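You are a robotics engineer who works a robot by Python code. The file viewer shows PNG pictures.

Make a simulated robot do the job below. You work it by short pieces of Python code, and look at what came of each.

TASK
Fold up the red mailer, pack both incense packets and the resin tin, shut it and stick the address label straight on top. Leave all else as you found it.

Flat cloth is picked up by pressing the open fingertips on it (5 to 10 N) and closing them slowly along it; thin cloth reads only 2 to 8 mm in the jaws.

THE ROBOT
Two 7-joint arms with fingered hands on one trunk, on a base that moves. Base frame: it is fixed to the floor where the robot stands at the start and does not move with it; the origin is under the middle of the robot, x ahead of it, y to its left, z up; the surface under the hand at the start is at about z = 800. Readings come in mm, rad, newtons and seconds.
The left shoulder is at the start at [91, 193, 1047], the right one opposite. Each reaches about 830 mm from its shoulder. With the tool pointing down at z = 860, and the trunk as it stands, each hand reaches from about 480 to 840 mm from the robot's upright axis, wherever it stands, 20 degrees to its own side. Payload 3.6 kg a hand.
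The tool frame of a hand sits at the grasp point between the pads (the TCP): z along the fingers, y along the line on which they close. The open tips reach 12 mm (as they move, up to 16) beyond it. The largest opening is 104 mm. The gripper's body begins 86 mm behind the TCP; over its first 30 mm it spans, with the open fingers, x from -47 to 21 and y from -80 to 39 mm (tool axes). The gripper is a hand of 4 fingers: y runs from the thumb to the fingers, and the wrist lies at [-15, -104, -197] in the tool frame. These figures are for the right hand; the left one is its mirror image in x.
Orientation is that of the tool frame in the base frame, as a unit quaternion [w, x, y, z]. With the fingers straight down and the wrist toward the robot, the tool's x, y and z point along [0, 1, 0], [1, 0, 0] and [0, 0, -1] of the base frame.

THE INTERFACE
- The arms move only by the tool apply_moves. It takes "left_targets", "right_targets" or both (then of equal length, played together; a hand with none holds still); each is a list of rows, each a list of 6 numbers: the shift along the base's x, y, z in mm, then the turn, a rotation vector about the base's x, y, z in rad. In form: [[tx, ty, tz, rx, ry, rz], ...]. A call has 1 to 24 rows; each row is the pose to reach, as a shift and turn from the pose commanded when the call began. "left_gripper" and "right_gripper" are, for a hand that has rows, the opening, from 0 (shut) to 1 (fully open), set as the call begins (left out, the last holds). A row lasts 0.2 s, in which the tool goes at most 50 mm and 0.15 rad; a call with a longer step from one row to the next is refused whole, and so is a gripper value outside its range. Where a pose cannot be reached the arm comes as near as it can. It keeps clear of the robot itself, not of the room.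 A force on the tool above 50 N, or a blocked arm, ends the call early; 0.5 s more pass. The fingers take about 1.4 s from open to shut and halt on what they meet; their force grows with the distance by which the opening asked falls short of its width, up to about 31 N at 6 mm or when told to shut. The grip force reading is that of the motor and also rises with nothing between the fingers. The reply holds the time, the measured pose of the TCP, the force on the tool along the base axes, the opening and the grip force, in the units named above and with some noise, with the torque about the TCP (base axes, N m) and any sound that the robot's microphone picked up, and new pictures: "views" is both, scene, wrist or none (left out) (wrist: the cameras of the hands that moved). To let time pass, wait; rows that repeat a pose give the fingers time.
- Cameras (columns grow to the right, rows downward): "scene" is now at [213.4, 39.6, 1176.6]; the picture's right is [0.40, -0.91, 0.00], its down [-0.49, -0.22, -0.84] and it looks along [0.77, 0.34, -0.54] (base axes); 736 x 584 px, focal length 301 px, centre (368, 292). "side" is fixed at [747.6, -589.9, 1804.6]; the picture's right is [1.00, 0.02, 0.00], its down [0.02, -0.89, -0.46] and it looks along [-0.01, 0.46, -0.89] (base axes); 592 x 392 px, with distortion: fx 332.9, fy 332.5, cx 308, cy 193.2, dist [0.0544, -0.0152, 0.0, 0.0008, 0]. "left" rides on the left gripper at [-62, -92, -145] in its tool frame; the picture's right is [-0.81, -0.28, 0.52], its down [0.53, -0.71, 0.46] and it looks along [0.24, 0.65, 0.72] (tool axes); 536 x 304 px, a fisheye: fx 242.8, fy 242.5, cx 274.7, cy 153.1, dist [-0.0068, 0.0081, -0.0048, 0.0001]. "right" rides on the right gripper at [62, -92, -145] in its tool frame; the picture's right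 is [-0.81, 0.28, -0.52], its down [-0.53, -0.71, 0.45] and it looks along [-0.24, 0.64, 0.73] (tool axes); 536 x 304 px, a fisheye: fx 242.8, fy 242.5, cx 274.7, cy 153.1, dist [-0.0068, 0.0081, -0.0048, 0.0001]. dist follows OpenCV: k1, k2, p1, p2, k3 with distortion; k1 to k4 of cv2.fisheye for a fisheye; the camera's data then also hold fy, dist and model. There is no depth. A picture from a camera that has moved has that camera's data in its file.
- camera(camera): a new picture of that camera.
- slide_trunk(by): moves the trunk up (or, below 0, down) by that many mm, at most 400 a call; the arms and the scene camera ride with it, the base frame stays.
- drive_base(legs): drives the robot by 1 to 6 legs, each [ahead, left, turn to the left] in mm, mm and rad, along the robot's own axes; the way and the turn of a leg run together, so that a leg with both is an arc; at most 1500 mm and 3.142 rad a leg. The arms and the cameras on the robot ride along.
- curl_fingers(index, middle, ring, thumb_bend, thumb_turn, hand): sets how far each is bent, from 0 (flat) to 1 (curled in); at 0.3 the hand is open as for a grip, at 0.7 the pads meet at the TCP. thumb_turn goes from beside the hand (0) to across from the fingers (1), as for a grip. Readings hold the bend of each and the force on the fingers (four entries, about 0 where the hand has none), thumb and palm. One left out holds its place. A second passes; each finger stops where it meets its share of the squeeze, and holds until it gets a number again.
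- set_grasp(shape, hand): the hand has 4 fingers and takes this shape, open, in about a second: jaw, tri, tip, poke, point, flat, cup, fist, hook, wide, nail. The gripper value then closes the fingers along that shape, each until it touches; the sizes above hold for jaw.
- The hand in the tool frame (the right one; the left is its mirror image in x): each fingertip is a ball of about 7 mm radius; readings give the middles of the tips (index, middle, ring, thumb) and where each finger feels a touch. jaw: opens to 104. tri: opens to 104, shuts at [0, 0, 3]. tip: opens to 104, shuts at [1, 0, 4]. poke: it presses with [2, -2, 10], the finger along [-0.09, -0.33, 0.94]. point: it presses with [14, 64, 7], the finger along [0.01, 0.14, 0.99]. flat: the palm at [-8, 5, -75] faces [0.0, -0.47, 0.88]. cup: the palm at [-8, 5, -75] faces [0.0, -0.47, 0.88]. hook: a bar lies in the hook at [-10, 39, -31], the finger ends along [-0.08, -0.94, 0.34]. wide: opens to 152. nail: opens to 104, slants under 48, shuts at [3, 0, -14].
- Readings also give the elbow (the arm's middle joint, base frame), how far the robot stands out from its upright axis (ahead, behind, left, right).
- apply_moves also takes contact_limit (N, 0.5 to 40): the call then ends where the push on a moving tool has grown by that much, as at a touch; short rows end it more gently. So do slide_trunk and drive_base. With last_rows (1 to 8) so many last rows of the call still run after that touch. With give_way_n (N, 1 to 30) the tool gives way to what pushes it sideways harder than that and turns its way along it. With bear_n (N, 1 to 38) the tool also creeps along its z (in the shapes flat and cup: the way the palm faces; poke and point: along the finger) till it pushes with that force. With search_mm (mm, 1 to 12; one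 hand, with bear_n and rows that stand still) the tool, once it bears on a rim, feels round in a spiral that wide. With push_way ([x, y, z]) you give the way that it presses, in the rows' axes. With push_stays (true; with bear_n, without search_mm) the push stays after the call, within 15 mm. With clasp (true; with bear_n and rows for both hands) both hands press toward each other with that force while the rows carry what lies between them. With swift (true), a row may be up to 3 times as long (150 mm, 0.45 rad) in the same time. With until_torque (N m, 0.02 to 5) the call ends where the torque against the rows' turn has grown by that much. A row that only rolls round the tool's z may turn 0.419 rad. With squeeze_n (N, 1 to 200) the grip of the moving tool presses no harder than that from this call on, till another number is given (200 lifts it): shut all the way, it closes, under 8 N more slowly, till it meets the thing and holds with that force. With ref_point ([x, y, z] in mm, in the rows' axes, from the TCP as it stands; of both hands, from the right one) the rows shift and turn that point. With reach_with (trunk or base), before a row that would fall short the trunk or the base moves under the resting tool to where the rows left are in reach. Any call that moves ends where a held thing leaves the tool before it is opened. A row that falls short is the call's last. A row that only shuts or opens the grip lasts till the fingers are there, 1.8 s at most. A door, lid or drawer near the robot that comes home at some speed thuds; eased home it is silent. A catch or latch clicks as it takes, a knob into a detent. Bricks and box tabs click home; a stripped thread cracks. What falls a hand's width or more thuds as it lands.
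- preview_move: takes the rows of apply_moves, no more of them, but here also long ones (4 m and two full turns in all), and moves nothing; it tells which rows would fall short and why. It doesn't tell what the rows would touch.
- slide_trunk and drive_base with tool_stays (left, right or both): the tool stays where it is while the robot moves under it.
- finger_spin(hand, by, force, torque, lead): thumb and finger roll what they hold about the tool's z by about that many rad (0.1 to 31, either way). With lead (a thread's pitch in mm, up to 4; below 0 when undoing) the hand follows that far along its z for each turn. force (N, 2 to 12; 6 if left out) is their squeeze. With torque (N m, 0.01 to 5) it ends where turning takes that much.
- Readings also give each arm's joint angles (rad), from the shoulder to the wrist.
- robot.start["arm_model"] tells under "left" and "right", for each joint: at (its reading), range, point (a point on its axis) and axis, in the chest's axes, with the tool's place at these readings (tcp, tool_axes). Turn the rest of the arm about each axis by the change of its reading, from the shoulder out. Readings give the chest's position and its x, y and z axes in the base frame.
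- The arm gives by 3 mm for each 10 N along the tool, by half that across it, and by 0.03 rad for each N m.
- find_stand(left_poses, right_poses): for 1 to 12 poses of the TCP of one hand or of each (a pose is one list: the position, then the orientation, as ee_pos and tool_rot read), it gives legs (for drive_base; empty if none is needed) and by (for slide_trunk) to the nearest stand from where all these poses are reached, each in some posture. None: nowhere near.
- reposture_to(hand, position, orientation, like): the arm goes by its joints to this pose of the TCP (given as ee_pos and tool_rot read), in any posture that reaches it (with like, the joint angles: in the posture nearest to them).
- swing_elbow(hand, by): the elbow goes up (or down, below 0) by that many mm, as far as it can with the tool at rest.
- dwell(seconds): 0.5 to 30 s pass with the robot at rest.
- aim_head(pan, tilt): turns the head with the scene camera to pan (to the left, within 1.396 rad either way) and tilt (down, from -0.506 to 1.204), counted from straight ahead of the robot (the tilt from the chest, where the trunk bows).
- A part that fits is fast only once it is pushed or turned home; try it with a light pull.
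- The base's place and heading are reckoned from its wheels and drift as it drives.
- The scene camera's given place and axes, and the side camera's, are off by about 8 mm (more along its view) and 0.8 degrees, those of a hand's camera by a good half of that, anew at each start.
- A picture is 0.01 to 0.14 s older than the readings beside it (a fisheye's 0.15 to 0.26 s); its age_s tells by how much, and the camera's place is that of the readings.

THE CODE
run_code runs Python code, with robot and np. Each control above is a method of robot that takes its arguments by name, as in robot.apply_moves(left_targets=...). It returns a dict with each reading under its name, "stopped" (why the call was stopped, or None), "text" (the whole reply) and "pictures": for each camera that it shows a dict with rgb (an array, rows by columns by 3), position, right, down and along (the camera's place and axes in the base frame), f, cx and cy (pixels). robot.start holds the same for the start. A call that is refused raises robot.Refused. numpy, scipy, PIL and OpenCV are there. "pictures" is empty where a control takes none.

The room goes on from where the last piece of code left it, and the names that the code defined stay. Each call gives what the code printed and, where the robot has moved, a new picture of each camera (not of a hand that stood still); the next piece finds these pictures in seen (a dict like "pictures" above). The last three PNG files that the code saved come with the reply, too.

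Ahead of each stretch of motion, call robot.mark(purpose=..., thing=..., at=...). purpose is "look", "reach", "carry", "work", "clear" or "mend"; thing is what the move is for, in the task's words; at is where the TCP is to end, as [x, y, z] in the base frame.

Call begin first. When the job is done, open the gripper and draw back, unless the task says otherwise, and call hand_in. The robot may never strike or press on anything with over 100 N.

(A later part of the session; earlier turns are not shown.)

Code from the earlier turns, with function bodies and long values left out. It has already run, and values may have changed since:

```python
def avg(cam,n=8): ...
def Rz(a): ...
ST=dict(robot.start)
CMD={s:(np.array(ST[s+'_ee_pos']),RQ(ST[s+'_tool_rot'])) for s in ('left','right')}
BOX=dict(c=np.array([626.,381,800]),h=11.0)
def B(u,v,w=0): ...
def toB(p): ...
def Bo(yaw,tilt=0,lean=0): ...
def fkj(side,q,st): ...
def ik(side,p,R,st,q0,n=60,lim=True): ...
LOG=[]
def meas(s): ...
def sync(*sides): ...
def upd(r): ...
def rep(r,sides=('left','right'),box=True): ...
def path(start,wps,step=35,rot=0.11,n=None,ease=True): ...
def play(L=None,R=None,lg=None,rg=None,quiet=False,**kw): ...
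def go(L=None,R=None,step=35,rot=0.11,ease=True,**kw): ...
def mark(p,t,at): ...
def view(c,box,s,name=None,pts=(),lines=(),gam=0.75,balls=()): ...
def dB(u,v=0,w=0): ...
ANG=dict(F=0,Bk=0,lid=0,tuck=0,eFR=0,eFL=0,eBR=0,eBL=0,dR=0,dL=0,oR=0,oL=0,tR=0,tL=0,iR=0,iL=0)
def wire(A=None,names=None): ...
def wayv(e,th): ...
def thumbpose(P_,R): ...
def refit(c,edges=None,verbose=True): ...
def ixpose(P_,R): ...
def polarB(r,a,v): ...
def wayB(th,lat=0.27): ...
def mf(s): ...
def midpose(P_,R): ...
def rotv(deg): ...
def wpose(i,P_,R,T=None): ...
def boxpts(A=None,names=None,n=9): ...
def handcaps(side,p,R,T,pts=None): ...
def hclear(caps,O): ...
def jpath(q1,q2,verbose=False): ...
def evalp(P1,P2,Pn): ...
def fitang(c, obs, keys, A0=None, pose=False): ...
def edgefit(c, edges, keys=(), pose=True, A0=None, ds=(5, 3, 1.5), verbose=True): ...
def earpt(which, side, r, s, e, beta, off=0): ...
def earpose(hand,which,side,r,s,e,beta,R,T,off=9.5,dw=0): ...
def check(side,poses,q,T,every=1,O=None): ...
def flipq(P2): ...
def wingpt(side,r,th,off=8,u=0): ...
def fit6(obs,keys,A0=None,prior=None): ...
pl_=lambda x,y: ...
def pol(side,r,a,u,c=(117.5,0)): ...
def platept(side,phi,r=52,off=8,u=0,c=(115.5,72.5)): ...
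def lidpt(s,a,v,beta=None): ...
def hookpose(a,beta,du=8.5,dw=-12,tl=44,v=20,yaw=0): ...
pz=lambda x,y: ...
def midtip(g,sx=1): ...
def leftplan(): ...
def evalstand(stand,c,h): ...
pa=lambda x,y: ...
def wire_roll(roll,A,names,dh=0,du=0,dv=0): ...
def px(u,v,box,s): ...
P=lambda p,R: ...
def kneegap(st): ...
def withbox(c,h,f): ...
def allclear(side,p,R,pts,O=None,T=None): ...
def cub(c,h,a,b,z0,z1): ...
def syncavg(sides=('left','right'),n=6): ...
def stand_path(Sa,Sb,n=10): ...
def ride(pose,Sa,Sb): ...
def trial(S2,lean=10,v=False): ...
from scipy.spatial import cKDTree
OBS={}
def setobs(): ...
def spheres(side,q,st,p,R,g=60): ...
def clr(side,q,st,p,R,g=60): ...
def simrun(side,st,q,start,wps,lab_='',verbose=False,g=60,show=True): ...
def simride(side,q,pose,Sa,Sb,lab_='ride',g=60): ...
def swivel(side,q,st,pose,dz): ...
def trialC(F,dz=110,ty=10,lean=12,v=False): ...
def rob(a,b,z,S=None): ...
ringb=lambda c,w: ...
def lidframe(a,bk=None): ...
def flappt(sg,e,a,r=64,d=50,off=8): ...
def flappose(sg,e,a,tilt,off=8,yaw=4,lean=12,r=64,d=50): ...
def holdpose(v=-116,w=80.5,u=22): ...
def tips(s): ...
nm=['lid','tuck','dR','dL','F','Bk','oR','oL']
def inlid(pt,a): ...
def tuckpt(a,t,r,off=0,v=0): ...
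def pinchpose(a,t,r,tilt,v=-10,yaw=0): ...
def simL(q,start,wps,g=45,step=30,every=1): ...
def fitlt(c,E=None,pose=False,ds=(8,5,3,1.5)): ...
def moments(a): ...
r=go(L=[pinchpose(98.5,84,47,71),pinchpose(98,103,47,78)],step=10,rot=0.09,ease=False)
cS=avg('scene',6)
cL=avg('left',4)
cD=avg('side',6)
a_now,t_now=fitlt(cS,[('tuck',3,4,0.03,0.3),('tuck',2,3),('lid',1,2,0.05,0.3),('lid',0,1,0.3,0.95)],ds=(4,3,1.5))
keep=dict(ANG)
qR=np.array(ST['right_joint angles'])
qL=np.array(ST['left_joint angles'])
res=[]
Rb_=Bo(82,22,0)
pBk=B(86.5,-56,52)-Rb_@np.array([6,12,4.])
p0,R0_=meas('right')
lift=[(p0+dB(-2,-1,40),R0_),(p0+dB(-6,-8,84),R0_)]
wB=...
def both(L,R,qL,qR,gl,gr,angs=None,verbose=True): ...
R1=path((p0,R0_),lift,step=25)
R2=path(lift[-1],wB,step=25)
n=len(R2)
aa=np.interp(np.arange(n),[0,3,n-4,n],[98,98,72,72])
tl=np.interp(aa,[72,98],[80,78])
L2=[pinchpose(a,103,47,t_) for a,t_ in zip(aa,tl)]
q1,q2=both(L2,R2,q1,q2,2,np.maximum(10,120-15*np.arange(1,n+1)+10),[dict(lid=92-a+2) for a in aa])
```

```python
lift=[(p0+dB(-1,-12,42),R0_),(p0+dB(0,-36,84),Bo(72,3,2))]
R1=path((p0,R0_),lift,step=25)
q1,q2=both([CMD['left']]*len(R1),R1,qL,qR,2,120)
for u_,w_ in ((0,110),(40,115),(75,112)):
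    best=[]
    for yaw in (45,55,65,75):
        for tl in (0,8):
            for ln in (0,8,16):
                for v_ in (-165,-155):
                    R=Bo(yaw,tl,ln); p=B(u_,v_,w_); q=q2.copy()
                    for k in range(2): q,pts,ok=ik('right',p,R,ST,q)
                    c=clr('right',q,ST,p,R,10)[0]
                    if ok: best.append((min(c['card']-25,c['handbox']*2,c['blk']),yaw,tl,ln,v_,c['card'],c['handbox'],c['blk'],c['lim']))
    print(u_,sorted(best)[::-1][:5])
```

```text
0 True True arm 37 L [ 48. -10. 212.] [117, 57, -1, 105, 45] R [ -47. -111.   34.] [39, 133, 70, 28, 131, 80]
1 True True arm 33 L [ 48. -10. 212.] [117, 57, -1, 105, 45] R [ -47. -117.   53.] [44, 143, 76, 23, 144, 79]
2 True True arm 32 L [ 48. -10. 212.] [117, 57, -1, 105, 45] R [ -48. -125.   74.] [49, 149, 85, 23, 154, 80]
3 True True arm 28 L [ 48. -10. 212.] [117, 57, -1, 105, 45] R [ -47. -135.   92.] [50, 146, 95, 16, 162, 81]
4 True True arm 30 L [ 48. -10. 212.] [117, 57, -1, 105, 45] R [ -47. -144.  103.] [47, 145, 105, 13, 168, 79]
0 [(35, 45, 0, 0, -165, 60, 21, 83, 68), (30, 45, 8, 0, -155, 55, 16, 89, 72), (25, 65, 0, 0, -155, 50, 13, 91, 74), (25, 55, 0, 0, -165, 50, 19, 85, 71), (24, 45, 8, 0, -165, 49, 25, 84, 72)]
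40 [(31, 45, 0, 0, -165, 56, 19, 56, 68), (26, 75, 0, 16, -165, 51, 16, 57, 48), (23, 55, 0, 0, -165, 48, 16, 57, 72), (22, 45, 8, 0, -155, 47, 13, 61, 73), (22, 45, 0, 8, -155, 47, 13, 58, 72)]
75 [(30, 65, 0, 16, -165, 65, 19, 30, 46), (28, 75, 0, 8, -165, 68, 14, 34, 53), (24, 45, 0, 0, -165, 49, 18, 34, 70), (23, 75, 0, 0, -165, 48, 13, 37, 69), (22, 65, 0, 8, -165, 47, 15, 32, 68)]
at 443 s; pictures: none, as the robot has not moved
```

```python
lift=[(p0+dB(-1,-11,42),R0_),(p0+dB(0,-32,86),Bo(70,1,2))]
wB=[(B(-30,-158,110),Bo(62,0,2)),(B(30,-165,116),Bo(62,0,6)),(B(80,-162,112),Bo(73,2,8)),(B(98,-128,90),Bo(80,12,4)),(B(97,-95,65),Bo(82,20,1)),(pBk,Rb_)]
R2=path(lift[-1],wB,step=25); n=len(R2); print(n)
aa=np.interp(np.arange(n),[0,4,n-3,n],[98,98,72,72]); tl=np.interp(aa,[72,98],[80,78])
L2=[pinchpose(a,103,47,t_) for a,t_ in zip(aa,tl)]
_=both(L2,R2,q1,q2,2,np.maximum(10,120-15*np.arange(1,n+1)+10),[dict(lid=92-a+2) for a in aa])
```

```text
13
0 True True arm 35 L [ 48. -10. 212.] [117, 57, -1, 105, 45] R [ -41. -150.  108.] [53, 130, 107, 3, 177, 75]
1 True True arm 47 L [ 48. -10. 212.] [117, 57, -1, 105, 45] R [ -31. -158.  110.] [51, 113, 110, -6, 180, 74]
2 True True arm 61 L [ 48. -10. 212.] [117, 57, -1, 105, 45] R [ -16. -161.  112.] [45, 99, 108, -1, 180, 74]
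3 True True arm 77 L [ 48. -10. 212.] [117, 57, -1, 105, 45] R [   6. -164.  115.] [40, 81, 104, -6, 180, 74]
4 True True arm 92 L [ 48. -10. 212.] [117, 57, -1, 105, 45] R [  30. -165.  116.] [39, 62, 101, -3, 180, 75]
5 True True arm 104 L [ 37. -10. 210.] [116, 58, -1, 105, 42] R [  60. -166.  115.] [38, 45, 98, 3, 179, 70]
6 True True arm 113 L [ 27. -10. 207.] [115, 59, -1, 104, 39] R [  81. -161.  112.] [63, 35, 95, 12, 183, 55]
7 True True arm 113 L [ 17. -10. 203.] [114, 60, -1, 103, 35] R [  91. -145.  102.] [71, 34, 90, 17, 175, 44]
8 True True arm 112 L [  7. -10. 198.] [113, 62, -1, 102, 32] R [  98. -127.   89.] [87, 35, 86, 13, 168, 29]
9 True True arm 112 L [ -2. -10. 192.] [113, 64, -2, 101, 29] R [  99. -110.   76.] [77, 29, 80, 10, 150, 41]
10 True True arm 110 L [-11. -10. 186.] [114, 66, -2, 99, 26] R [ 97. -95.  65.] [70, 23, 72, 7, 133, 52]
11 True True arm 103 L [-11. -10. 186.] [114, 66, -2, 99, 26] R [ 94. -82.  57.] [70, 25, 59, 5, 124, 58]
12 True True arm 95 L [-11. -10. 186.] [114, 66, -2, 99, 26] R [ 91. -69.  51.] [71, 33, 46, 0, 116, 65]
at 443 s; pictures: none, as the robot has not moved
```

```python
l1=(p0+dB(-1,-4,26),R0_)
wB=[(B(-48,-119,72),Bo(74,1,1)),(B(-50,-140,102),Bo(71,1,2)),(B(-42,-159,112),Bo(66,0,2)),(B(30,-166,117),Bo(64,0,6)),(B(80,-162,112),Bo(73,2,7)),(B(98,-128,90),Bo(79,12,2)),(B(97,-95,65),Bo(82,20,0)),(pBk,Rb_)]
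R2=path(l1,wB,step=23); n=len(R2); print(n)
aa=np.interp(np.arange(n),[0,7,n-3,n],[98,98,72,72]); tl=np.interp(aa,[72,98],[80,78])
L2=[pinchpose(a,103,47,t_) for a,t_ in zip(aa,tl)]
q1,q2=both([CMD['left']],[l1],qL,qR,2,120)
_=both(L2,R2,q1,q2,2,np.maximum(10,120-14.5*np.arange(1,n+1)),[dict(lid=92-a+2) for a in aa])
```

```text
17
0 True True arm 33 L [ 48. -10. 212.] [117, 57, -1, 105, 45] R [ -48. -112.   45.] [42, 140, 72, 24, 141, 79]
0 True True arm 33 L [ 48. -10. 212.] [117, 57, -1, 105, 45] R [ -48. -115.   59.] [46, 149, 71, 21, 150, 81]
1 True True arm 35 L [ 48. -10. 212.] [117, 57, -1, 105, 45] R [ -48. -119.   72.] [50, 152, 73, 21, 159, 82]
2 True True arm 35 L [ 48. -10. 212.] [117, 57, -1, 105, 45] R [ -49. -127.   87.] [54, 148, 84, 19, 165, 80]
3 True True arm 45 L [ 48. -10. 212.] [117, 57, -1, 105, 45] R [ -50. -138.  100.] [57, 142, 98, 15, 171, 78]
4 True True arm 57 L [ 48. -10. 212.] [117, 57, -1, 105, 45] R [ -46. -156.  110.] [52, 131, 114, 13, 178, 75]
5 True True arm 77 L [ 48. -10. 212.] [117, 57, -1, 105, 45] R [ -30. -162.  114.] [45, 114, 113, 19, 179, 75]
6 True True arm 89 L [ 48. -10. 212.] [117, 57, -1, 105, 45] R [  -6. -165.  116.] [39, 93, 108, 18, 179, 75]
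7 True True arm 101 L [ 48. -10. 212.] [117, 57, -1, 105, 45] R [  21. -166.  117.] [37, 72, 103, 18, 179, 75]
8 True True arm 103 L [ 39. -10. 210.] [116, 58, -1, 105, 42] R [  48. -167.  116.] [36, 52, 101, 17, 179, 73]
9 True True arm 112 L [ 30. -10. 208.] [115, 59, -1, 104, 40] R [  74. -165.  114.] [49, 36, 97, 16, 181, 63]
10 True True arm 112 L [ 21. -10. 204.] [114, 60, -1, 103, 37] R [  86. -154.  108.] [59, 33, 92, 15, 176, 59]
11 True True arm 110 L [ 12. -10. 201.] [114, 61, -1, 102, 34] R [  95. -136.   96.] [63, 37, 85, 16, 165, 54]
12 True True arm 110 L [  4. -10. 196.] [113, 62, -2, 101, 31] R [  99. -120.   84.] [66, 35, 81, 12, 153, 52]
13 True True arm 109 L [ -4. -10. 192.] [113, 64, -2, 100, 29] R [  99. -106.   73.] [65, 28, 76, 9, 140, 55]
14 True True arm 108 L [-11. -10. 186.] [114, 66, -2, 99, 26] R [ 97. -93.  64.] [65, 23, 69, 7, 129, 58]
15 True True arm 102 L [-11. -10. 186.] [114, 66, -2, 99, 26] R [ 94. -81.  57.] [68, 26, 58, 4, 122, 61]
16 True True arm 95 L [-11. -10. 186.] [114, 66, -2, 99, 26] R [ 91. -69.  51.] [71, 33, 46, 0, 116, 65]
at 443 s; pictures: none, as the robot has not moved
```

```python
def intuck(pt,a,t):
    H,l,n=lidframe(a); tt=np.radians(t); d=np.cos(tt)*l+np.sin(tt)*n; m=np.sin(tt)*l-np.cos(tt)*n
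    q=toB(pt)-H-146*l; return np.array([q@d,q[1],q@m]).round(1)
print([intuck(t,a_now,t_now) for t in tips('left')], ST['left_fingertips'])
ERR=np.array([-1.6,0,1.6])
def tippose(a,t,r,tilt,g=45,off=5.0,v=0):
    R=Bo(0,tilt,0); return (B(*tuckpt(a,t,r,off,v))-R@np.array([11,g/2+7.5,4.])-ERR,R)
spec=[(96,101,50,78),(84,101,49,77),(72,101,47,75),(58,101,45,69),(45,101,43,61),(33,102,41,55),(24,102,40,54),(17,100,39,54)]
LP=[tippose(*s) for s in spec]
print(toB(CMD['left'][0]),toB(tippose(96,101,50,78,g=0)[0]))
_=both(LP,[(pBk,Rb_)]*len(LP),qL,_[1],45,10,[dict(lid=92-s[0],tuck=s[1]) for s in spec])
for (p,R),s in zip(LP,spec): print(s,'thumb',toB(p+R@[0,-30,3]).round(0),'tbase',toB(p+R@[0,-58,-55]).round(0),'cam',toB(p+R@[-62,-92,-145]).round(0),'tuck tip',tuckpt(s[0],s[1],64).round(0),'finger',toB(p+R@[11,30,4]).round(0))
```

```text
[array([ 45.8, -14.6,   5.3]), array([43.9,  0.6,  5.6]), array([49. , 17. ,  7.2]), array([48.9, -9.3, -6.9])] [[-4.7, 1.2, 2.0], [10.5, 2.1, 3.8], [26.9, 2.2, -1.5], [0.6, -11.4, 2.5]]
[ 47.55 -10.   212.17] [ 38.54 -11.51 208.68]
0 True True arm 58 L [ 34. -12. 187.] [119, 40, -4, 85, 39] R [ 91. -69.  51.] [71, 33, 36, -11, 116, 65]
1 True True arm 80 L [  5. -12. 177.] [116, 54, -4, 93, 32] R [ 91. -69.  51.] [71, 33, 38, -1, 116, 65]
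2 True True arm 98 L [-21. -12. 162.] [115, 71, -5, 94, 25] R [ 91. -69.  51.] [71, 33, 44, 0, 116, 65]
3 True True arm 112 L [-49. -12. 140.] [115, 96, -4, 104, 19] R [ 91. -69.  51.] [71, 33, 54, 0, 116, 65]
4 True True arm 125 L [-70. -12. 115.] [116, 116, -4, 116, 11] R [ 91. -69.  51.] [71, 33, 64, 0, 116, 65]
5 True True arm 135 L [-83. -12.  90.] [118, 124, -3, 117, 8] R [ 91. -69.  51.] [71, 33, 71, 0, 116, 65]
6 True True arm 140 L [-88. -12.  69.] [123, 124, -3, 108, 10] R [ 91. -69.  51.] [71, 33, 71, 0, 116, 65]
7 True True arm 144 L [-91. -12.  52.] [128, 125, -3, 100, 13] R [ 91. -69.  51.] [71, 33, 71, 0, 116, 65]
(96, 101, 50, 78) thumb [ 31. -12. 157.] tbase [-32. -12. 141.] cam [-127.  -74.  127.] tuck tip [ 29.   0. 211.] finger [ 44.  -1. 215.]
(84, 101, 49, 77) thumb [  1. -12. 147.] tbase [-62. -12. 133.] cam [-157.  -74.  120.] tuck tip [  1.   0. 197.] finger [ 15.  -1. 205.]
(72, 101, 47, 75) thumb [-26. -12. 132.] tbase [-89. -12. 120.] cam [-185.  -74.  111.] tuck tip [-24.   0. 179.] finger [-10.  -1. 190.]
(58, 101, 45, 69) thumb [-57. -12. 110.] tbase [-121.  -12.  105.] cam [-218.  -74.  106.] tuck tip [-47.   0. 151.] finger [-35.  -1. 166.]
(45, 101, 43, 61) thumb [-82. -12.  88.] tbase [-147.  -12.   91.] cam [-242.  -74.  105.] tuck tip [-62.   0. 121.] finger [-52.  -1. 140.]
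(33, 102, 41, 55) thumb [-98. -12.  64.] tbase [-162.  -12.   74.] cam [-255.  -74.   98.] tuck tip [-68.   0.  91.] finger [-63.  -1. 112.]
(24, 102, 40, 54) thumb [-104.  -12.   43.] tbase [-167.  -12.   54.] cam [-260.  -74.   80.] tuck tip [-69.   0.  68.] finger [-68.  -1.  91.]
(17, 100, 39, 54) thumb [-106.  -12.   26.] tbase [-170.  -12.   37.] cam [-263.  -74.   63.] tuck tip [-70.   0.  50.] finger [-70.  -1.  74.]
at 443 s; pictures: none, as the robot has not moved
```

```python
spec=[(96,101,45,78),(84,101,44,76),(72,101,42,72),(58,101,40,62),(45,101,38,53),(33,102,36,51),(24,102,35,52),(17,100,34,53)]
SP=np.array(spec,float)[::-1]
def lidpose(a,off=1.5,dr=0,dt=0):
    return tippose(a,np.interp(a,SP[:,0],SP[:,1])+dt,np.interp(a,SP[:,0],SP[:,2])+dr,np.interp(a,SP[:,0],SP[:,3]),off=off)
mark('clear','resin tin',l1[0])
r=upd(robot.apply_moves(right_targets=[[0,0,12,0,0,0],[0,-2,24,0,0,0],[1,-4,34,0,0,0]])); sync('right'); rep(r,['right'])
R2=path(CMD['right'],wB,step=23); n=len(R2)
s_=np.clip((np.arange(n)-6)/(n-1-2-6),0,1); aa=96-24*(0.5-0.5*np.cos(np.pi*s_))
L2=[lidpose(a) for a in aa]
for i,f in enumerate((0.33,0.66,0.95)): L2[i]=(CMD['left'][0]+(L2[3][0]-CMD['left'][0])*f,L2[3][1])
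mark('work','shut the lid, right hand behind the rear wall',L2[-1][0])
r=play(L=L2,R=R2,lg=45/152,rg=10/152)
cS=avg('scene',6); cL=avg('left',4); cD=avg('side',6); cR=avg('right',4)
ANG.update(lid=20,tuck=101)
moments(72)
view(cS,(170,40,450,340),3.4,'s.png',lines=wire(names=nm),balls=tips('left'))
view(cR,(0,0,536,304),2,'r.png',lines=wire(names=nm),balls=tips('right'))
view(cD,(190,10,330,150),7,'sd.png')
```

```text
>> right joints allow a turn about the tool's z of: [1.396, -2.094]
 right: t=443.7 p=[554.5 120.3 841.6] box=[ -50.2 -115.5   39.6] err=[0. 0. 0.] 0.000 F=[-0.3, 0.4, -0.3] gap=120.1 g=0.1 ff=[0.0, 0.0, 0.0, 0.0, 0.0, 0.0]
     q=[2.084, 0.719, -1.45, 1.709, 1.712, -0.997, -0.353] elbow=[479.5, -261.2, 1022.6]
  >> left joints allow a turn about the tool's z of: [1.571, -2.269]
  >> right joints allow a turn about the tool's z of: [0.698, 0.0]
 left: t=448.0 p=[552.  229.3 963.5] box=[-18.  -11.3 161.5] err=[-1.3 -0.2 -0.4] 0.004 F=[0.5, 1.5, 0.4] gap=45.7 g=0.0 ff=[0.0, 0.1, 0.0, 0.1, 0.0, 0.1]
     q=[2.135, 0.618, -1.967, 2.232, -0.602, -1.738, 1.838] elbow=[244.1, 426.7, 1020.7]
 right: t=448.0 p=[675.3 211.6 852.7] box=[ 93.3 -67.2  50.7] err=[ 1.8  2.8 -0.5] 0.007 F=[0.3, 0.4, -0.2] gap=9.6 g=0.2 ff=[0.1, 0.0, 0.1, 0.0, 0.2, 0.5]
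     q=[1.972, 0.239, -1.122, 0.634, 2.073, -1.183, -1.241] elbow=[484.8, -115.3, 991.3]
F box [1.  1.3 0.4] T [0.01 0.   0.02] moment tuck, lid [-0.03  0.12]
at 448 s; pictures: scene, right, left, side, s.png, r.png, sd.png
```

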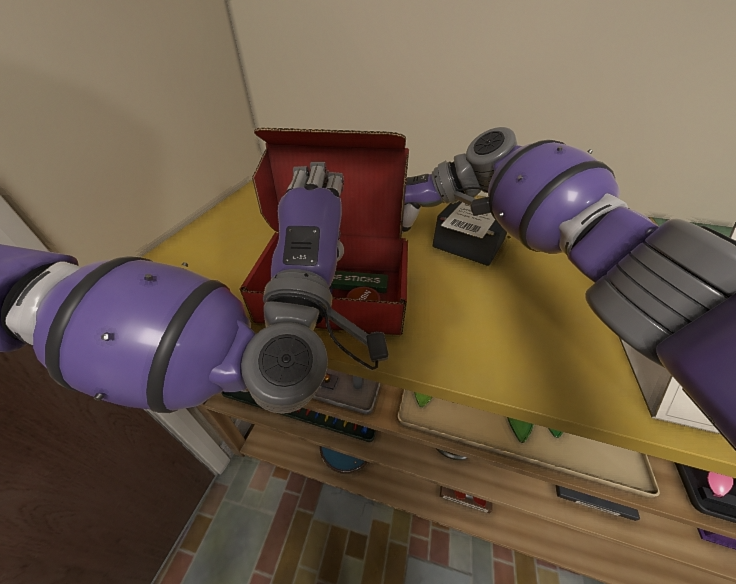

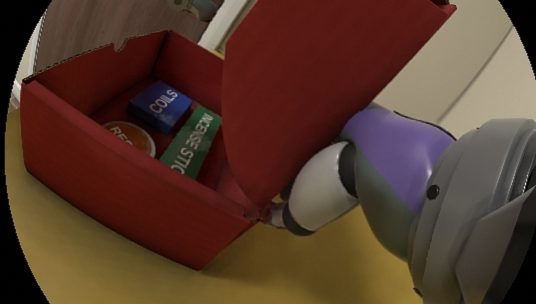

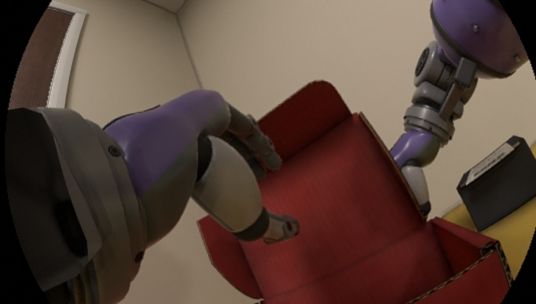

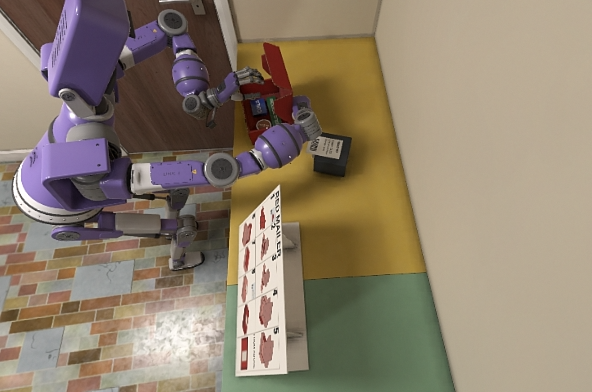

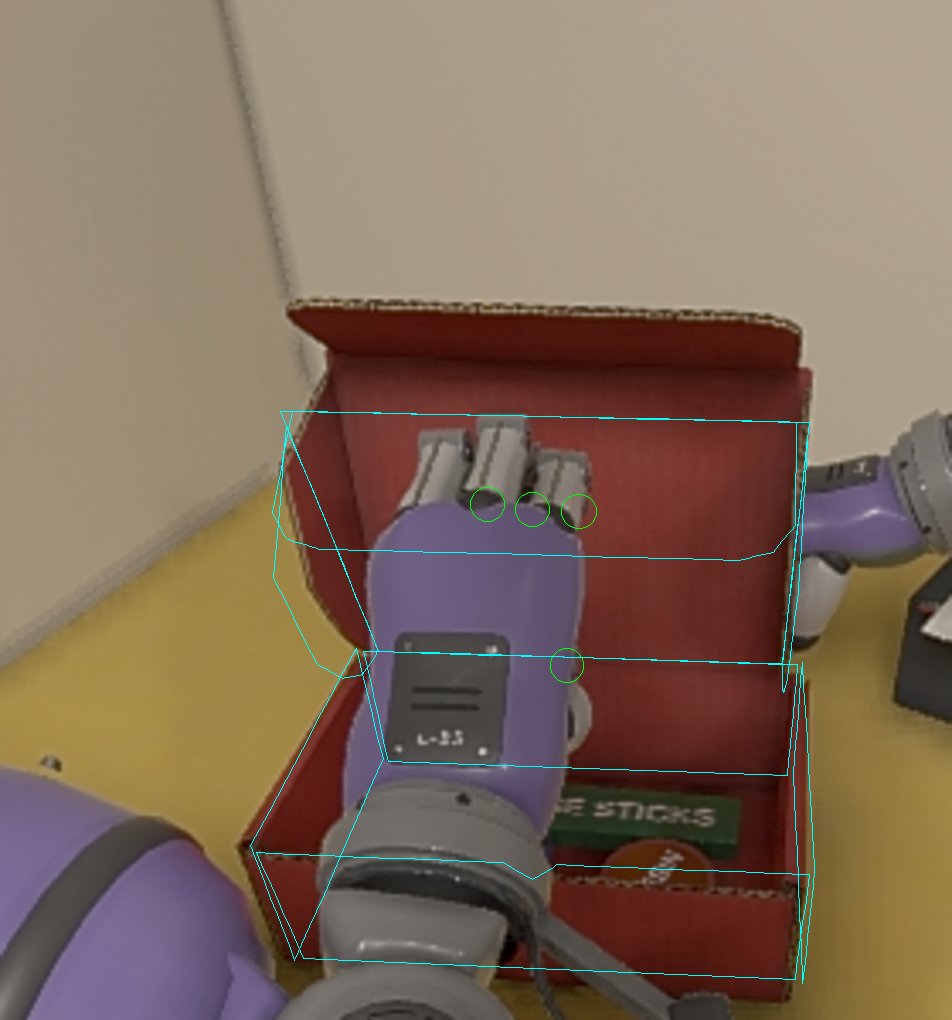

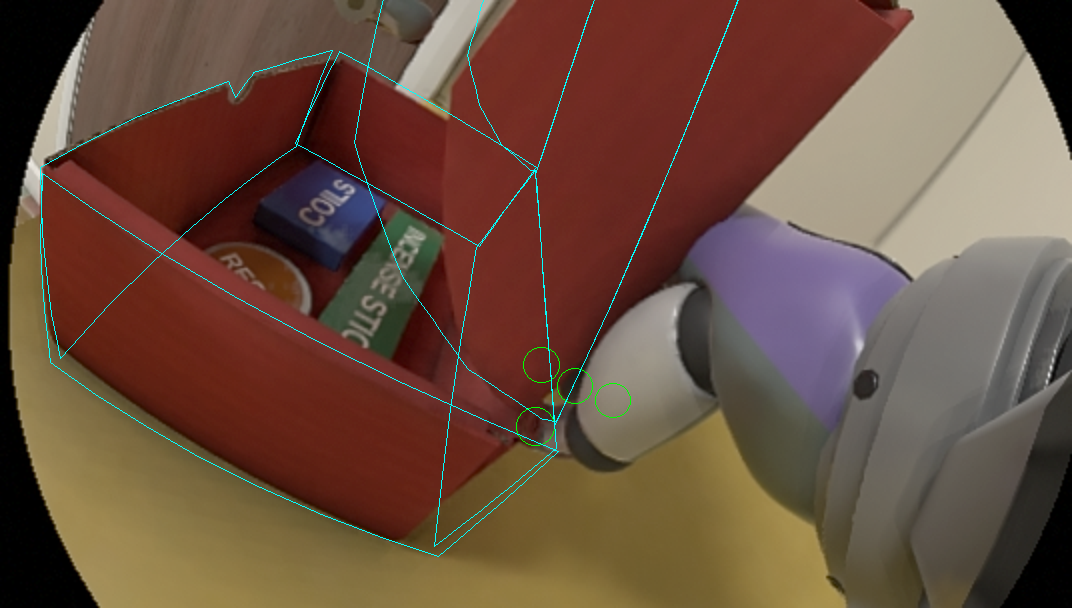

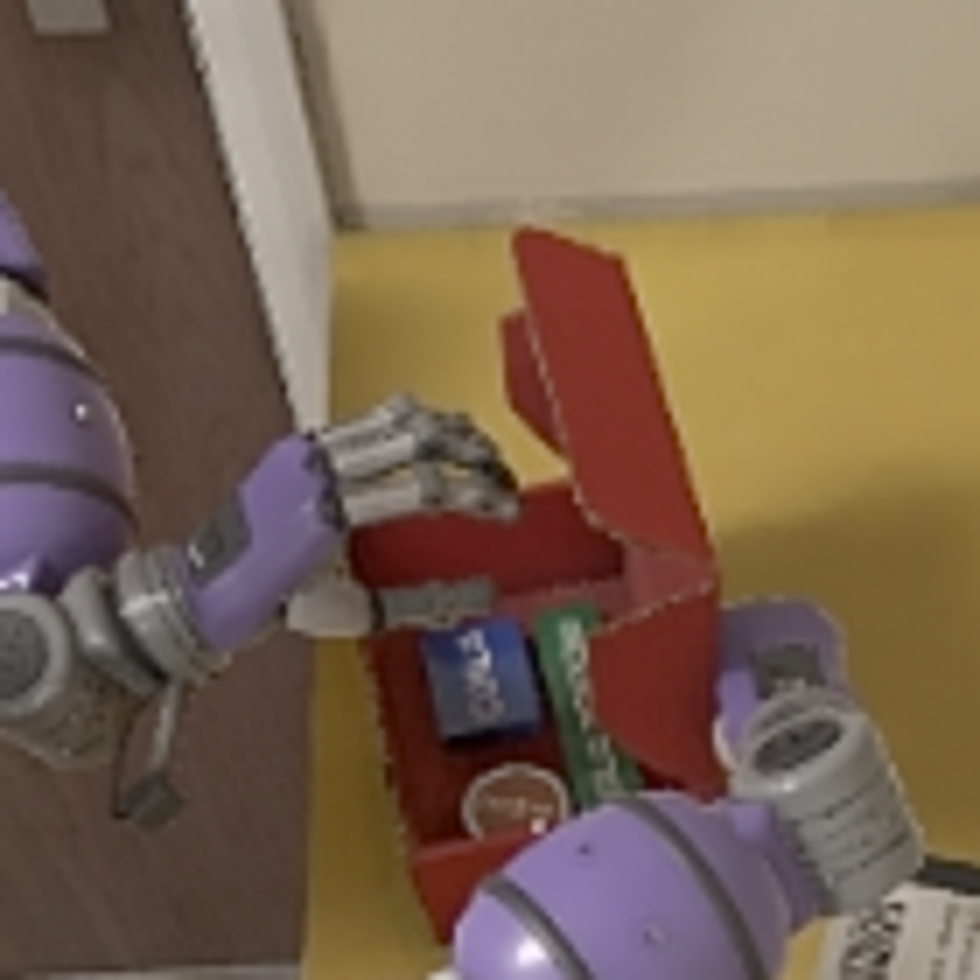

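```python
print(LOG[-1])
BOX['c']=np.array([558.,244,802.]); BOX['h']=16
ANG.update(lid=-1,tuck=62,Bk=88)
Es=[('tuck',3,4,0.05,0.95),('tuck',0,1),('tuck',6,7),('lid',0,1,0.55,0.95),('dL',5,6),('dL',4,5),('F',0,6,0.03,0.2),('F',0,1),('oL',2,1,0.05,0.9)]
edgefit(cS,Es,keys=('lid','tuck','dL'),pose=True,ds=(8,5,3,1.5))
view(cS,(170,80,450,350),3.6,'s.png',lines=wire(names=nm),balls=tips('left'))
view(cR,(0,0,536,304),2,'r.png',lines=wire(names=nm),balls=tips('right'))
view(cL,(100,0,536,304),2.4,'l.png',lines=wire(names=nm),balls=tips('left'))
print([toB(t).round(1) for t in tips('right')])
```

```text
time: 448.0
left_ee_pos: [552.0, 229.3, 963.5]
left_tool_rot: [0.343, 0.473, 0.658, 0.476]
left_contact_force: [0.5, 1.5, 0.4]
left_wrist_torque: [0.01, 0.0, 0.02]
left_finger_gap: 45.7
left_gripper_force: 0.0
left_shape: wide
left_bend: [0.53, 0.53, 0.52, 0.52, 1.0]
left_finger forces: [0.0, 0.1, 0.0, 0.1, 0.0, 0.1]
left_fingertips: [[-6.8, 29.0, 4.5], [11.1, 29.4, 4.5], [27.6, 31.4, 0.3], [-0.6, -31.1, 3.7]]
left_joint angles: [2.135, 0.618, -1.967, 2.232, -0.602, -1.738, 1.838]
left_elbow: [244.1, 426.7, 1020.7]
right_ee_pos: [675.3, 211.6, 852.7]
right_tool_rot: [-0.019, -0.09, 0.978, 0.187]
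right_contact_force: [0.3, 0.4, -0.2]
right_wrist_torque: [-0.04, 0.05, 0.04]
right_finger_gap: 9.6
right_gripper_force: 0.2
right_shape: wide
right_bend: [0.66, 0.66, 0.66, 0.66, 1.0]
right_finger forces: [0.1, 0.0, 0.1, 0.0, 0.2, 0.5]
right_fingertips: [[6.2, 12.1, 4.1], [-10.4, 12.0, 4.6], [-26.4, 12.4, -0.1], [0.7, -13.2, 3.5]]
right_joint angles: [1.972, 0.239, -1.122, 0.634, 2.073, -1.183, -1.241]
right_elbow: [484.8, -115.3, 991.3]
left joints allow a turn about the tool's z of: [1.571, -2.269]
right joints allow a turn about the tool's z of: [0.698, 0.0]
trunk travel left (down, up): [-275.0, 261.0]
robot x, y, heading: [29.2, -22.9, 0.348]
stands out: [734.0, 288.0, 422.0, 314.0]
chest position: [96.7, 1.1, 1060.1]
chest axes: [[0.7652, 0.2798, -0.5798], [-0.3434, 0.9392, 0.0], [0.5446, 0.1991, 0.8147]]
head pan, tilt: [0.03, 0.75]
box [556.37 245.07 802.  ] 16.4 {'lid': -4.4, 'tuck': 66.5, 'dL': 92.1} [0.78 0.83 0.78 0.4  0.27 0.67 0.6  0.63 0.73]
[array([ 99.8, -52.4,  51.4]), array([116.3, -54. ,  50.8]), array([132.1, -57. ,  55.3]), array([102.8, -76.5,  42.6])]
at 448 s; pictures: s.png, r.png, l.png
```

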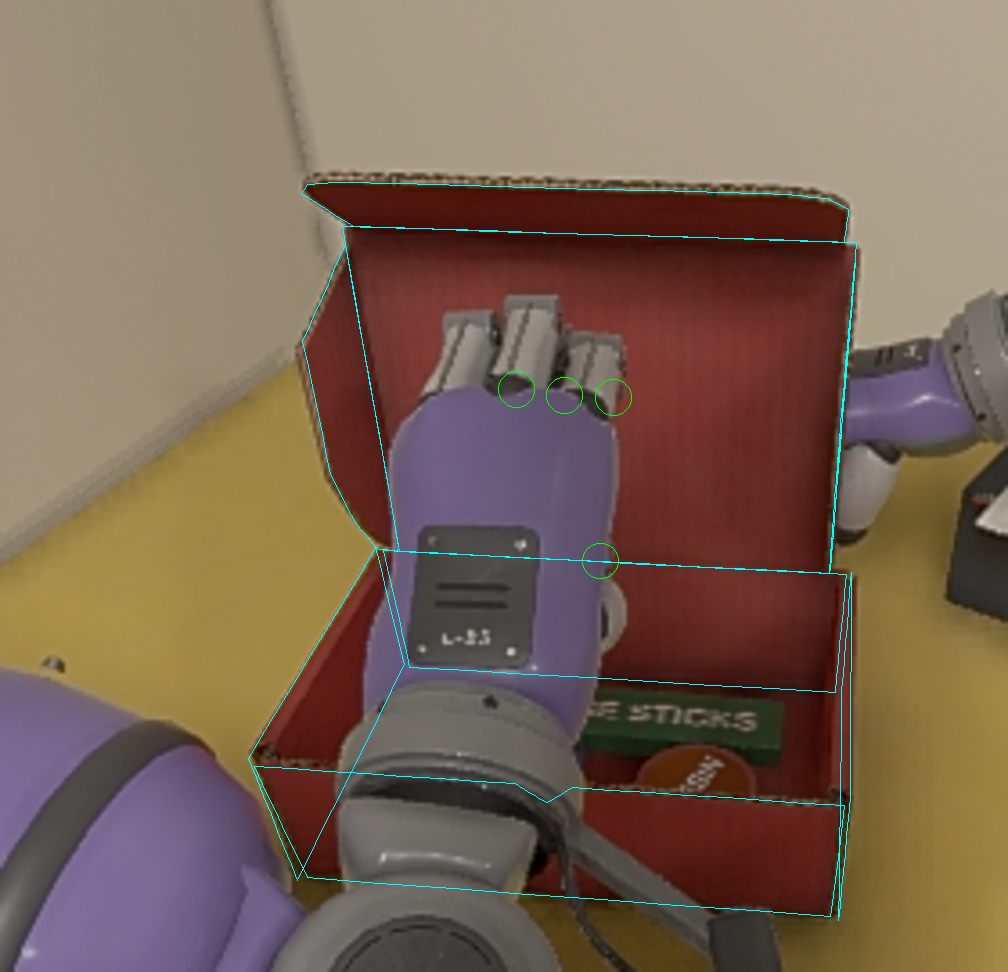

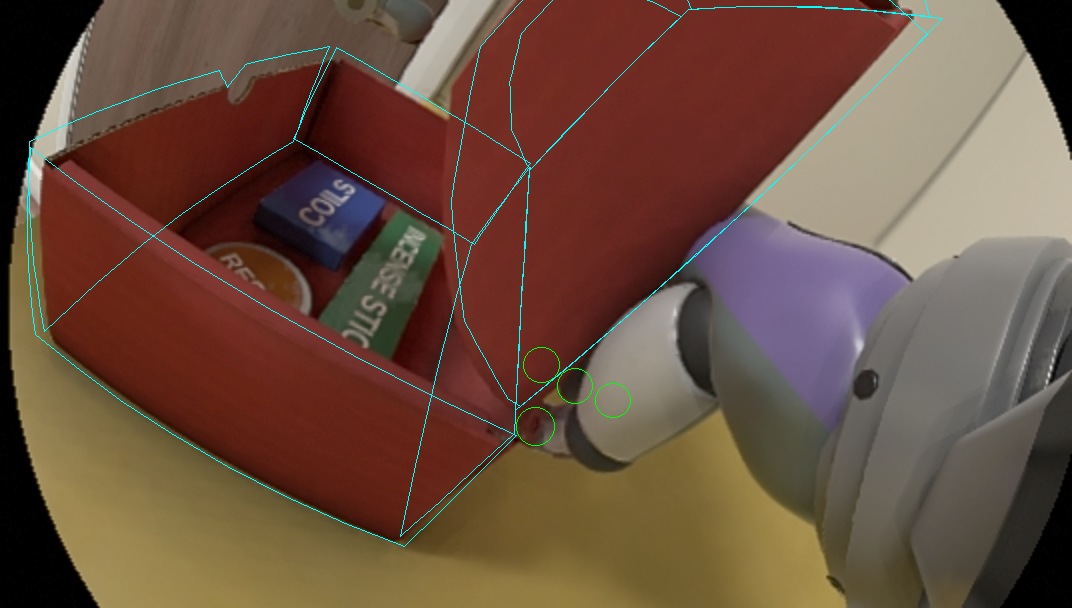

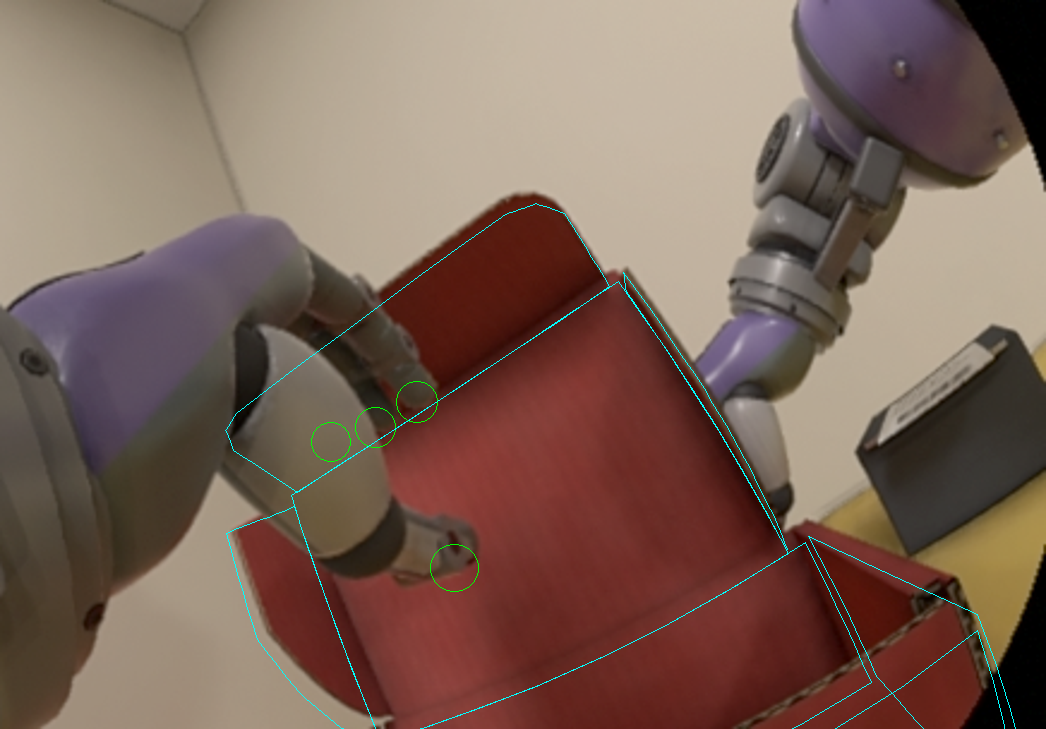

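```python
setobs()
from scipy.optimize import brentq
GW=43; TH=np.array([0,-GW/2-8,3.7]); FI=np.array([3,GW/2+7,4.5]); Dc=FI[1]-TH[1]; VW=-35
def pose2(th,fi):
    d=fi-th; tilt=np.degrees(np.arctan2(d[2],d[0]))+np.degrees(np.arctan2(FI[2]-TH[2],Dc)); R=Bo(0,tilt,0)
    return (B(th[0],VW,th[2])-R@TH-ERR,R),tilt
def wedge(a,t,s,ot=3.5,of=6.5,info=False):
    H,l,n=lidframe(a); fi=H+(146-s)*l-of*n
    r=brentq(lambda r:np.linalg.norm(tuckpt(a,t,r,ot)-fi)-Dc,5,70); P_,tl=pose2(tuckpt(a,t,r,ot),fi)
    if info: print((a,t,s),'r',round(r),'tilt',round(tl),'thumb',tuckpt(a,t,r,ot).round(0),'finger',fi.round(0),'tip',tuckpt(a,t,64).round(0))
    return P_
def fpose(u,w,tilt):
    R=Bo(0,tilt,0); return (B(u,VW+3,w)-R@FI-ERR,R)
wsp=[(90,98,13),(80,100,19),(65,100,26),(45,100,31),(30,101,32),(22,101,32),(15,100,32)]
WG=[wedge(*s,info=True) for s in wsp]
ap=[(B(-28,-14,205),Bo(0,58,0)),(B(-12,-22,268),Bo(0,30,0)),(B(40,-32,285),Bo(0,0,0)),fpose(102,250,-14),fpose(102,228,-16)]
dn=[fpose(101,208,-18)]
qL=np.array(ST['left_joint angles']); qR=np.array(ST['right_joint angles'])
P1=path(CMD['left'],ap+dn,step=30,rot=0.12)
q1,q2=both(P1,[CMD['right']]*len(P1),qL,qR,43,10)
print('wrist dist',[round(np.linalg.norm(fkj('left',q1,ST)[2][5]-fkj('left',q1,ST)[2][1]))])
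Rb_=Bo(82,22,0); pBk=B(87,-56,52)-Rb_@np.array([6,12,4.])
_=both(WG,[(pBk,Rb_)]*len(WG),q1,q2,43,10,[dict(lid=92-s[0],tuck=s[1]) for s in wsp])
```

```text
(90, 98, 13) r 51 tilt -9 thumb [ 27.   0. 213.] finger [ 84.   0. 204.] tip [ 14.   0. 208.]
(80, 100, 19) r 50 tilt -3 thumb [  4.   0. 201.] finger [ 62.   0. 197.] tip [ -8.   0. 193.]
(65, 100, 26) r 48 tilt 4 thumb [-25.   0. 179.] finger [ 33.   0. 182.] tip [-37.   0. 167.]
(45, 100, 31) r 45 tilt 18 thumb [-55.   0. 139.] finger [  1.   0. 157.] tip [-62.   0. 122.]
(30, 101, 32) r 45 tilt 33 thumb [-67.   0. 102.] finger [-18.   0. 134.] tip [-70.   0.  83.]
(22, 101, 32) r 45 tilt 41 thumb [-70.   0.  82.] finger [-26.   0. 120.] tip [-70.   0.  63.]
(15, 100, 32) r 45 tilt 47 thumb [-71.   0.  65.] finger [-31.   0. 107.] tip [-69.   0.  45.]
0 True True arm 104 L [-16. -14. 176.] [106, 90, 52, 129, 21] R [102. -68.  51.] [73, 33, 36, -3, 114, 64]
1 True True arm 115 L [-24. -14. 190.] [101, 115, 50, 157, 15] R [102. -68.  51.] [73, 33, 36, -3, 114, 64]
2 True True arm 123 L [-28. -14. 204.] [97, 138, 45, 185, 11] R [102. -68.  51.] [73, 33, 36, -3, 114, 64]
3 True True arm 129 L [-27. -15. 219.] [98, 163, 39, 214, 12] R [102. -68.  51.] [73, 33, 36, -3, 114, 64]
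4 True True arm 135 L [-25. -17. 236.] [103, 175, 34, 246, 16] R [102. -68.  51.] [73, 33, 36, -3, 114, 64]
5 True True arm 141 L [-20. -19. 253.] [114, 173, 32, 279, 25] R [102. -68.  51.] [73, 33, 36, -3, 114, 64]
6 True True arm 144 L [-14. -21. 266.] [128, 171, 32, 309, 37] R [102. -68.  51.] [73, 33, 36, -3, 114, 64]
7 True True arm 142 L [ -6. -24. 273.] [142, 167, 30, 322, 40] R [102. -68.  51.] [73, 33, 36, -3, 114, 64]
8 True True arm 137 L [  6. -26. 279.] [160, 162, 29, 325, 38] R [102. -68.  51.] [73, 33, 36, -3, 114, 64]
9 True True arm 132 L [ 20. -29. 283.] [180, 156, 30, 326, 37] R [102. -68.  51.] [73, 33, 36, -3, 114, 64]
10 True True arm 126 L [ 35. -31. 285.] [204, 152, 35, 324, 36] R [102. -68.  51.] [73, 33, 36, -3, 114, 64]
11 True True arm 117 L [ 51. -33. 282.] [231, 146, 28, 320, 37] R [102. -68.  51.] [73, 33, 36, -3, 114, 64]
12 True True arm 102 L [ 70. -35. 271.] [262, 135, 17, 311, 39] R [102. -68.  51.] [73, 33, 36, -3, 114, 64]
13 True True arm 87 L [ 77. -35. 258.] [289, 124, 9, 303, 40] R [102. -68.  51.] [73, 33, 36, -3, 114, 64]
14 True True arm 67 L [ 77. -35. 238.] [286, 106, -6, 293, 40] R [102. -68.  51.] [73, 33, 36, -3, 114, 64]
15 True True arm 50 L [ 77. -35. 219.] [284, 89, -6, 283, 40] R [102. -68.  51.] [73, 33, 36, -3, 114, 64]
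wrist dist [588]
0 True True arm 47 L [ 58. -35. 211.] [215, 112, -6, 285, 48] R [ 91. -69.  51.] [54, 44, 37, -7, 104, 75]
1 True True arm 45 L [ 35. -35. 202.] [183, 110, -6, 288, 48] R [ 91. -69.  51.] [54, 44, 40, 1, 104, 75]
2 True True arm 50 L [  5. -35. 183.] [153, 106, -5, 281, 49] R [ 91. -69.  51.] [54, 44, 49, 1, 104, 75]
3 True True arm 67 L [-26. -35. 151.] [125, 101, -4, 224, 38] R [ 91. -69.  51.] [54, 44, 64, 1, 104, 75]
4 True True arm 84 L [-43. -35. 120.] [115, 100, -4, 168, 18] R [ 91. -69.  51.] [54, 44, 71, 1, 104, 75]
5 True True arm 93 L [-49. -35. 103.] [118, 100, -4, 138, 14] R [ 91. -69.  51.] [54, 44, 71, 1, 104, 75]
6 True True arm 99 L [-52. -35.  87.] [122, 96, -4, 114, 15] R [ 91. -69.  51.] [54, 44, 71, 1, 104, 75]
at 448 s; pictures: none, as the robot has not moved
```

```python
GW=36; TH=np.array([0,-GW/2-8,3.7]); FI=np.array([3,GW/2+7,4.5]); Dc=FI[1]-TH[1]
wsp=[(90,97,14),(80,100,19),(65,100,25),(45,100,29),(30,101,30),(22,101,30),(15,100,30)]
WG=[wedge(*s,info=True) for s in wsp]
ap=[(B(-26,-14,205),Bo(0,55,0)),(B(-8,-22,266),Bo(0,28,0)),(B(42,-32,283),Bo(0,0,0)),fpose(103,252,-14),fpose(103,228,-16)]
dn=[fpose(101,207,-18)]
mark('mend','lid: thumb on the tuck, fingers behind the lid',dn[0][0])
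r=go(L=ap+dn,step=26,rot=0.12,lg=GW/152)
rep(r,['right'])
cS=avg('scene',6); cL=avg('left',4); cD=avg('side',6)
ANG.update(lid=0,tuck=88)
Es2=[('tuck',3,4,0.55,0.95),('tuck',6,7),('lid',0,1,0.55,0.95),('lid',1,2,0.6,0.95),('dL',5,6),('dL',4,5),('F',0,6,0.03,0.97),('F',0,1),('F',5,6),('oL',2,1,0.05,0.9)]
edgefit(cS,Es2,keys=('lid','tuck'),pose=True,ds=(6,4,3,1.5)); a_now=92-ANG['lid']; t_now=ANG['tuck']
moments(a_now); print([intuck(t,a_now,t_now) for t in tips('left')],[inlid(t,a_now) for t in tips('left')])
view(cS,(170,80,450,350),3.6,'s.png',lines=wire(names=nm),balls=tips('left'))
view(cL,(100,0,536,304),2.4,'l.png',lines=wire(names=nm),balls=tips('left'))
view(cD,(190,10,330,150),7,'sd.png')
```

```text
(90, 97, 14) r 43 tilt -13 thumb [ 34.   0. 215.] finger [ 84.   0. 203.] tip [ 14.   0. 209.]
(80, 100, 19) r 42 tilt -6 thumb [ 11.   0. 204.] finger [ 62.   0. 197.] tip [ -8.   0. 193.]
(65, 100, 25) r 40 tilt 1 thumb [-19.   0. 183.] finger [ 32.   0. 183.] tip [-37.   0. 167.]
(45, 100, 29) r 37 tilt 15 thumb [-50.   0. 146.] finger [ -1.   0. 158.] tip [-62.   0. 122.]
(30, 101, 30) r 37 tilt 30 thumb [-64.   0. 110.] finger [-20.   0. 135.] tip [-70.   0.  83.]
(22, 101, 30) r 37 tilt 38 thumb [-68.   0.  90.] finger [-28.   0. 120.] tip [-70.   0.  63.]
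(15, 100, 30) r 37 tilt 44 thumb [-70.   0.  73.] finger [-33.   0. 107.] tip [-69.   0.  45.]
  >> left joints allow a turn about the tool's z of: [0.524, -0.349]
 left: t=451.9 p=[ 642.4  234.7 1020.2] box=[ 79.6 -34.2 218.2] err=[-0.9  1.   0.8] 0.003 F=[-0.7, 0.3, 2.7] gap=36.5 g=0.2 ff=[0.0, 0.1, 0.0, 0.0, 2.7, 0.0]
     q=[2.477, 0.045, -1.388, 0.625, 1.415, -1.634, 0.506] elbow=[332.0, 278.2, 1143.0]
     left_touch [None, None, None, [-1.9, -30.7, 11.6]]
  >> left joints allow a turn about the tool's z of: [0.524, -0.349]
 right: t=451.9 p=[675.5 211.5 852.6] box=[104.8 -65.8  50.6] err=[ 2.   2.7 -0.6] 0.007 F=[0.1, 0.6, -0.2] gap=9.6 g=0.1 ff=[0.0, 0.1, 0.0, 0.0, 0.0, 0.1]
     q=[1.983, 0.244, -1.166, 0.63, 2.117, -1.169, -1.251] elbow=[486.9, -119.0, 995.6]
box [555.62 244.85 802.  ] 16.01 {'lid': -3.1, 'tuck': 94.3} [0.56 0.79 0.29 0.82 0.37 0.6  0.68 0.55 0.68 0.73]
F box [-0.6  0.5  2.7] T [-0.05  0.1  -0.03] moment tuck, lid [0.14 0.01]
[array([-13.3, -39. ,  -9.9]), array([-12.3, -21.8,  -9.2]), array([-14.8,  -7. ,  -5.9]), array([ 36.8, -32.5,   7. ])] [array([137.1, -39. , -14. ]), array([137.8, -21.8, -12.9]), array([141.3,  -7. , -15.2]), array([150.2, -32.5,  37.2])]
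at 452 s; pictures: scene, left, side, s.png, l.png, sd.png
```

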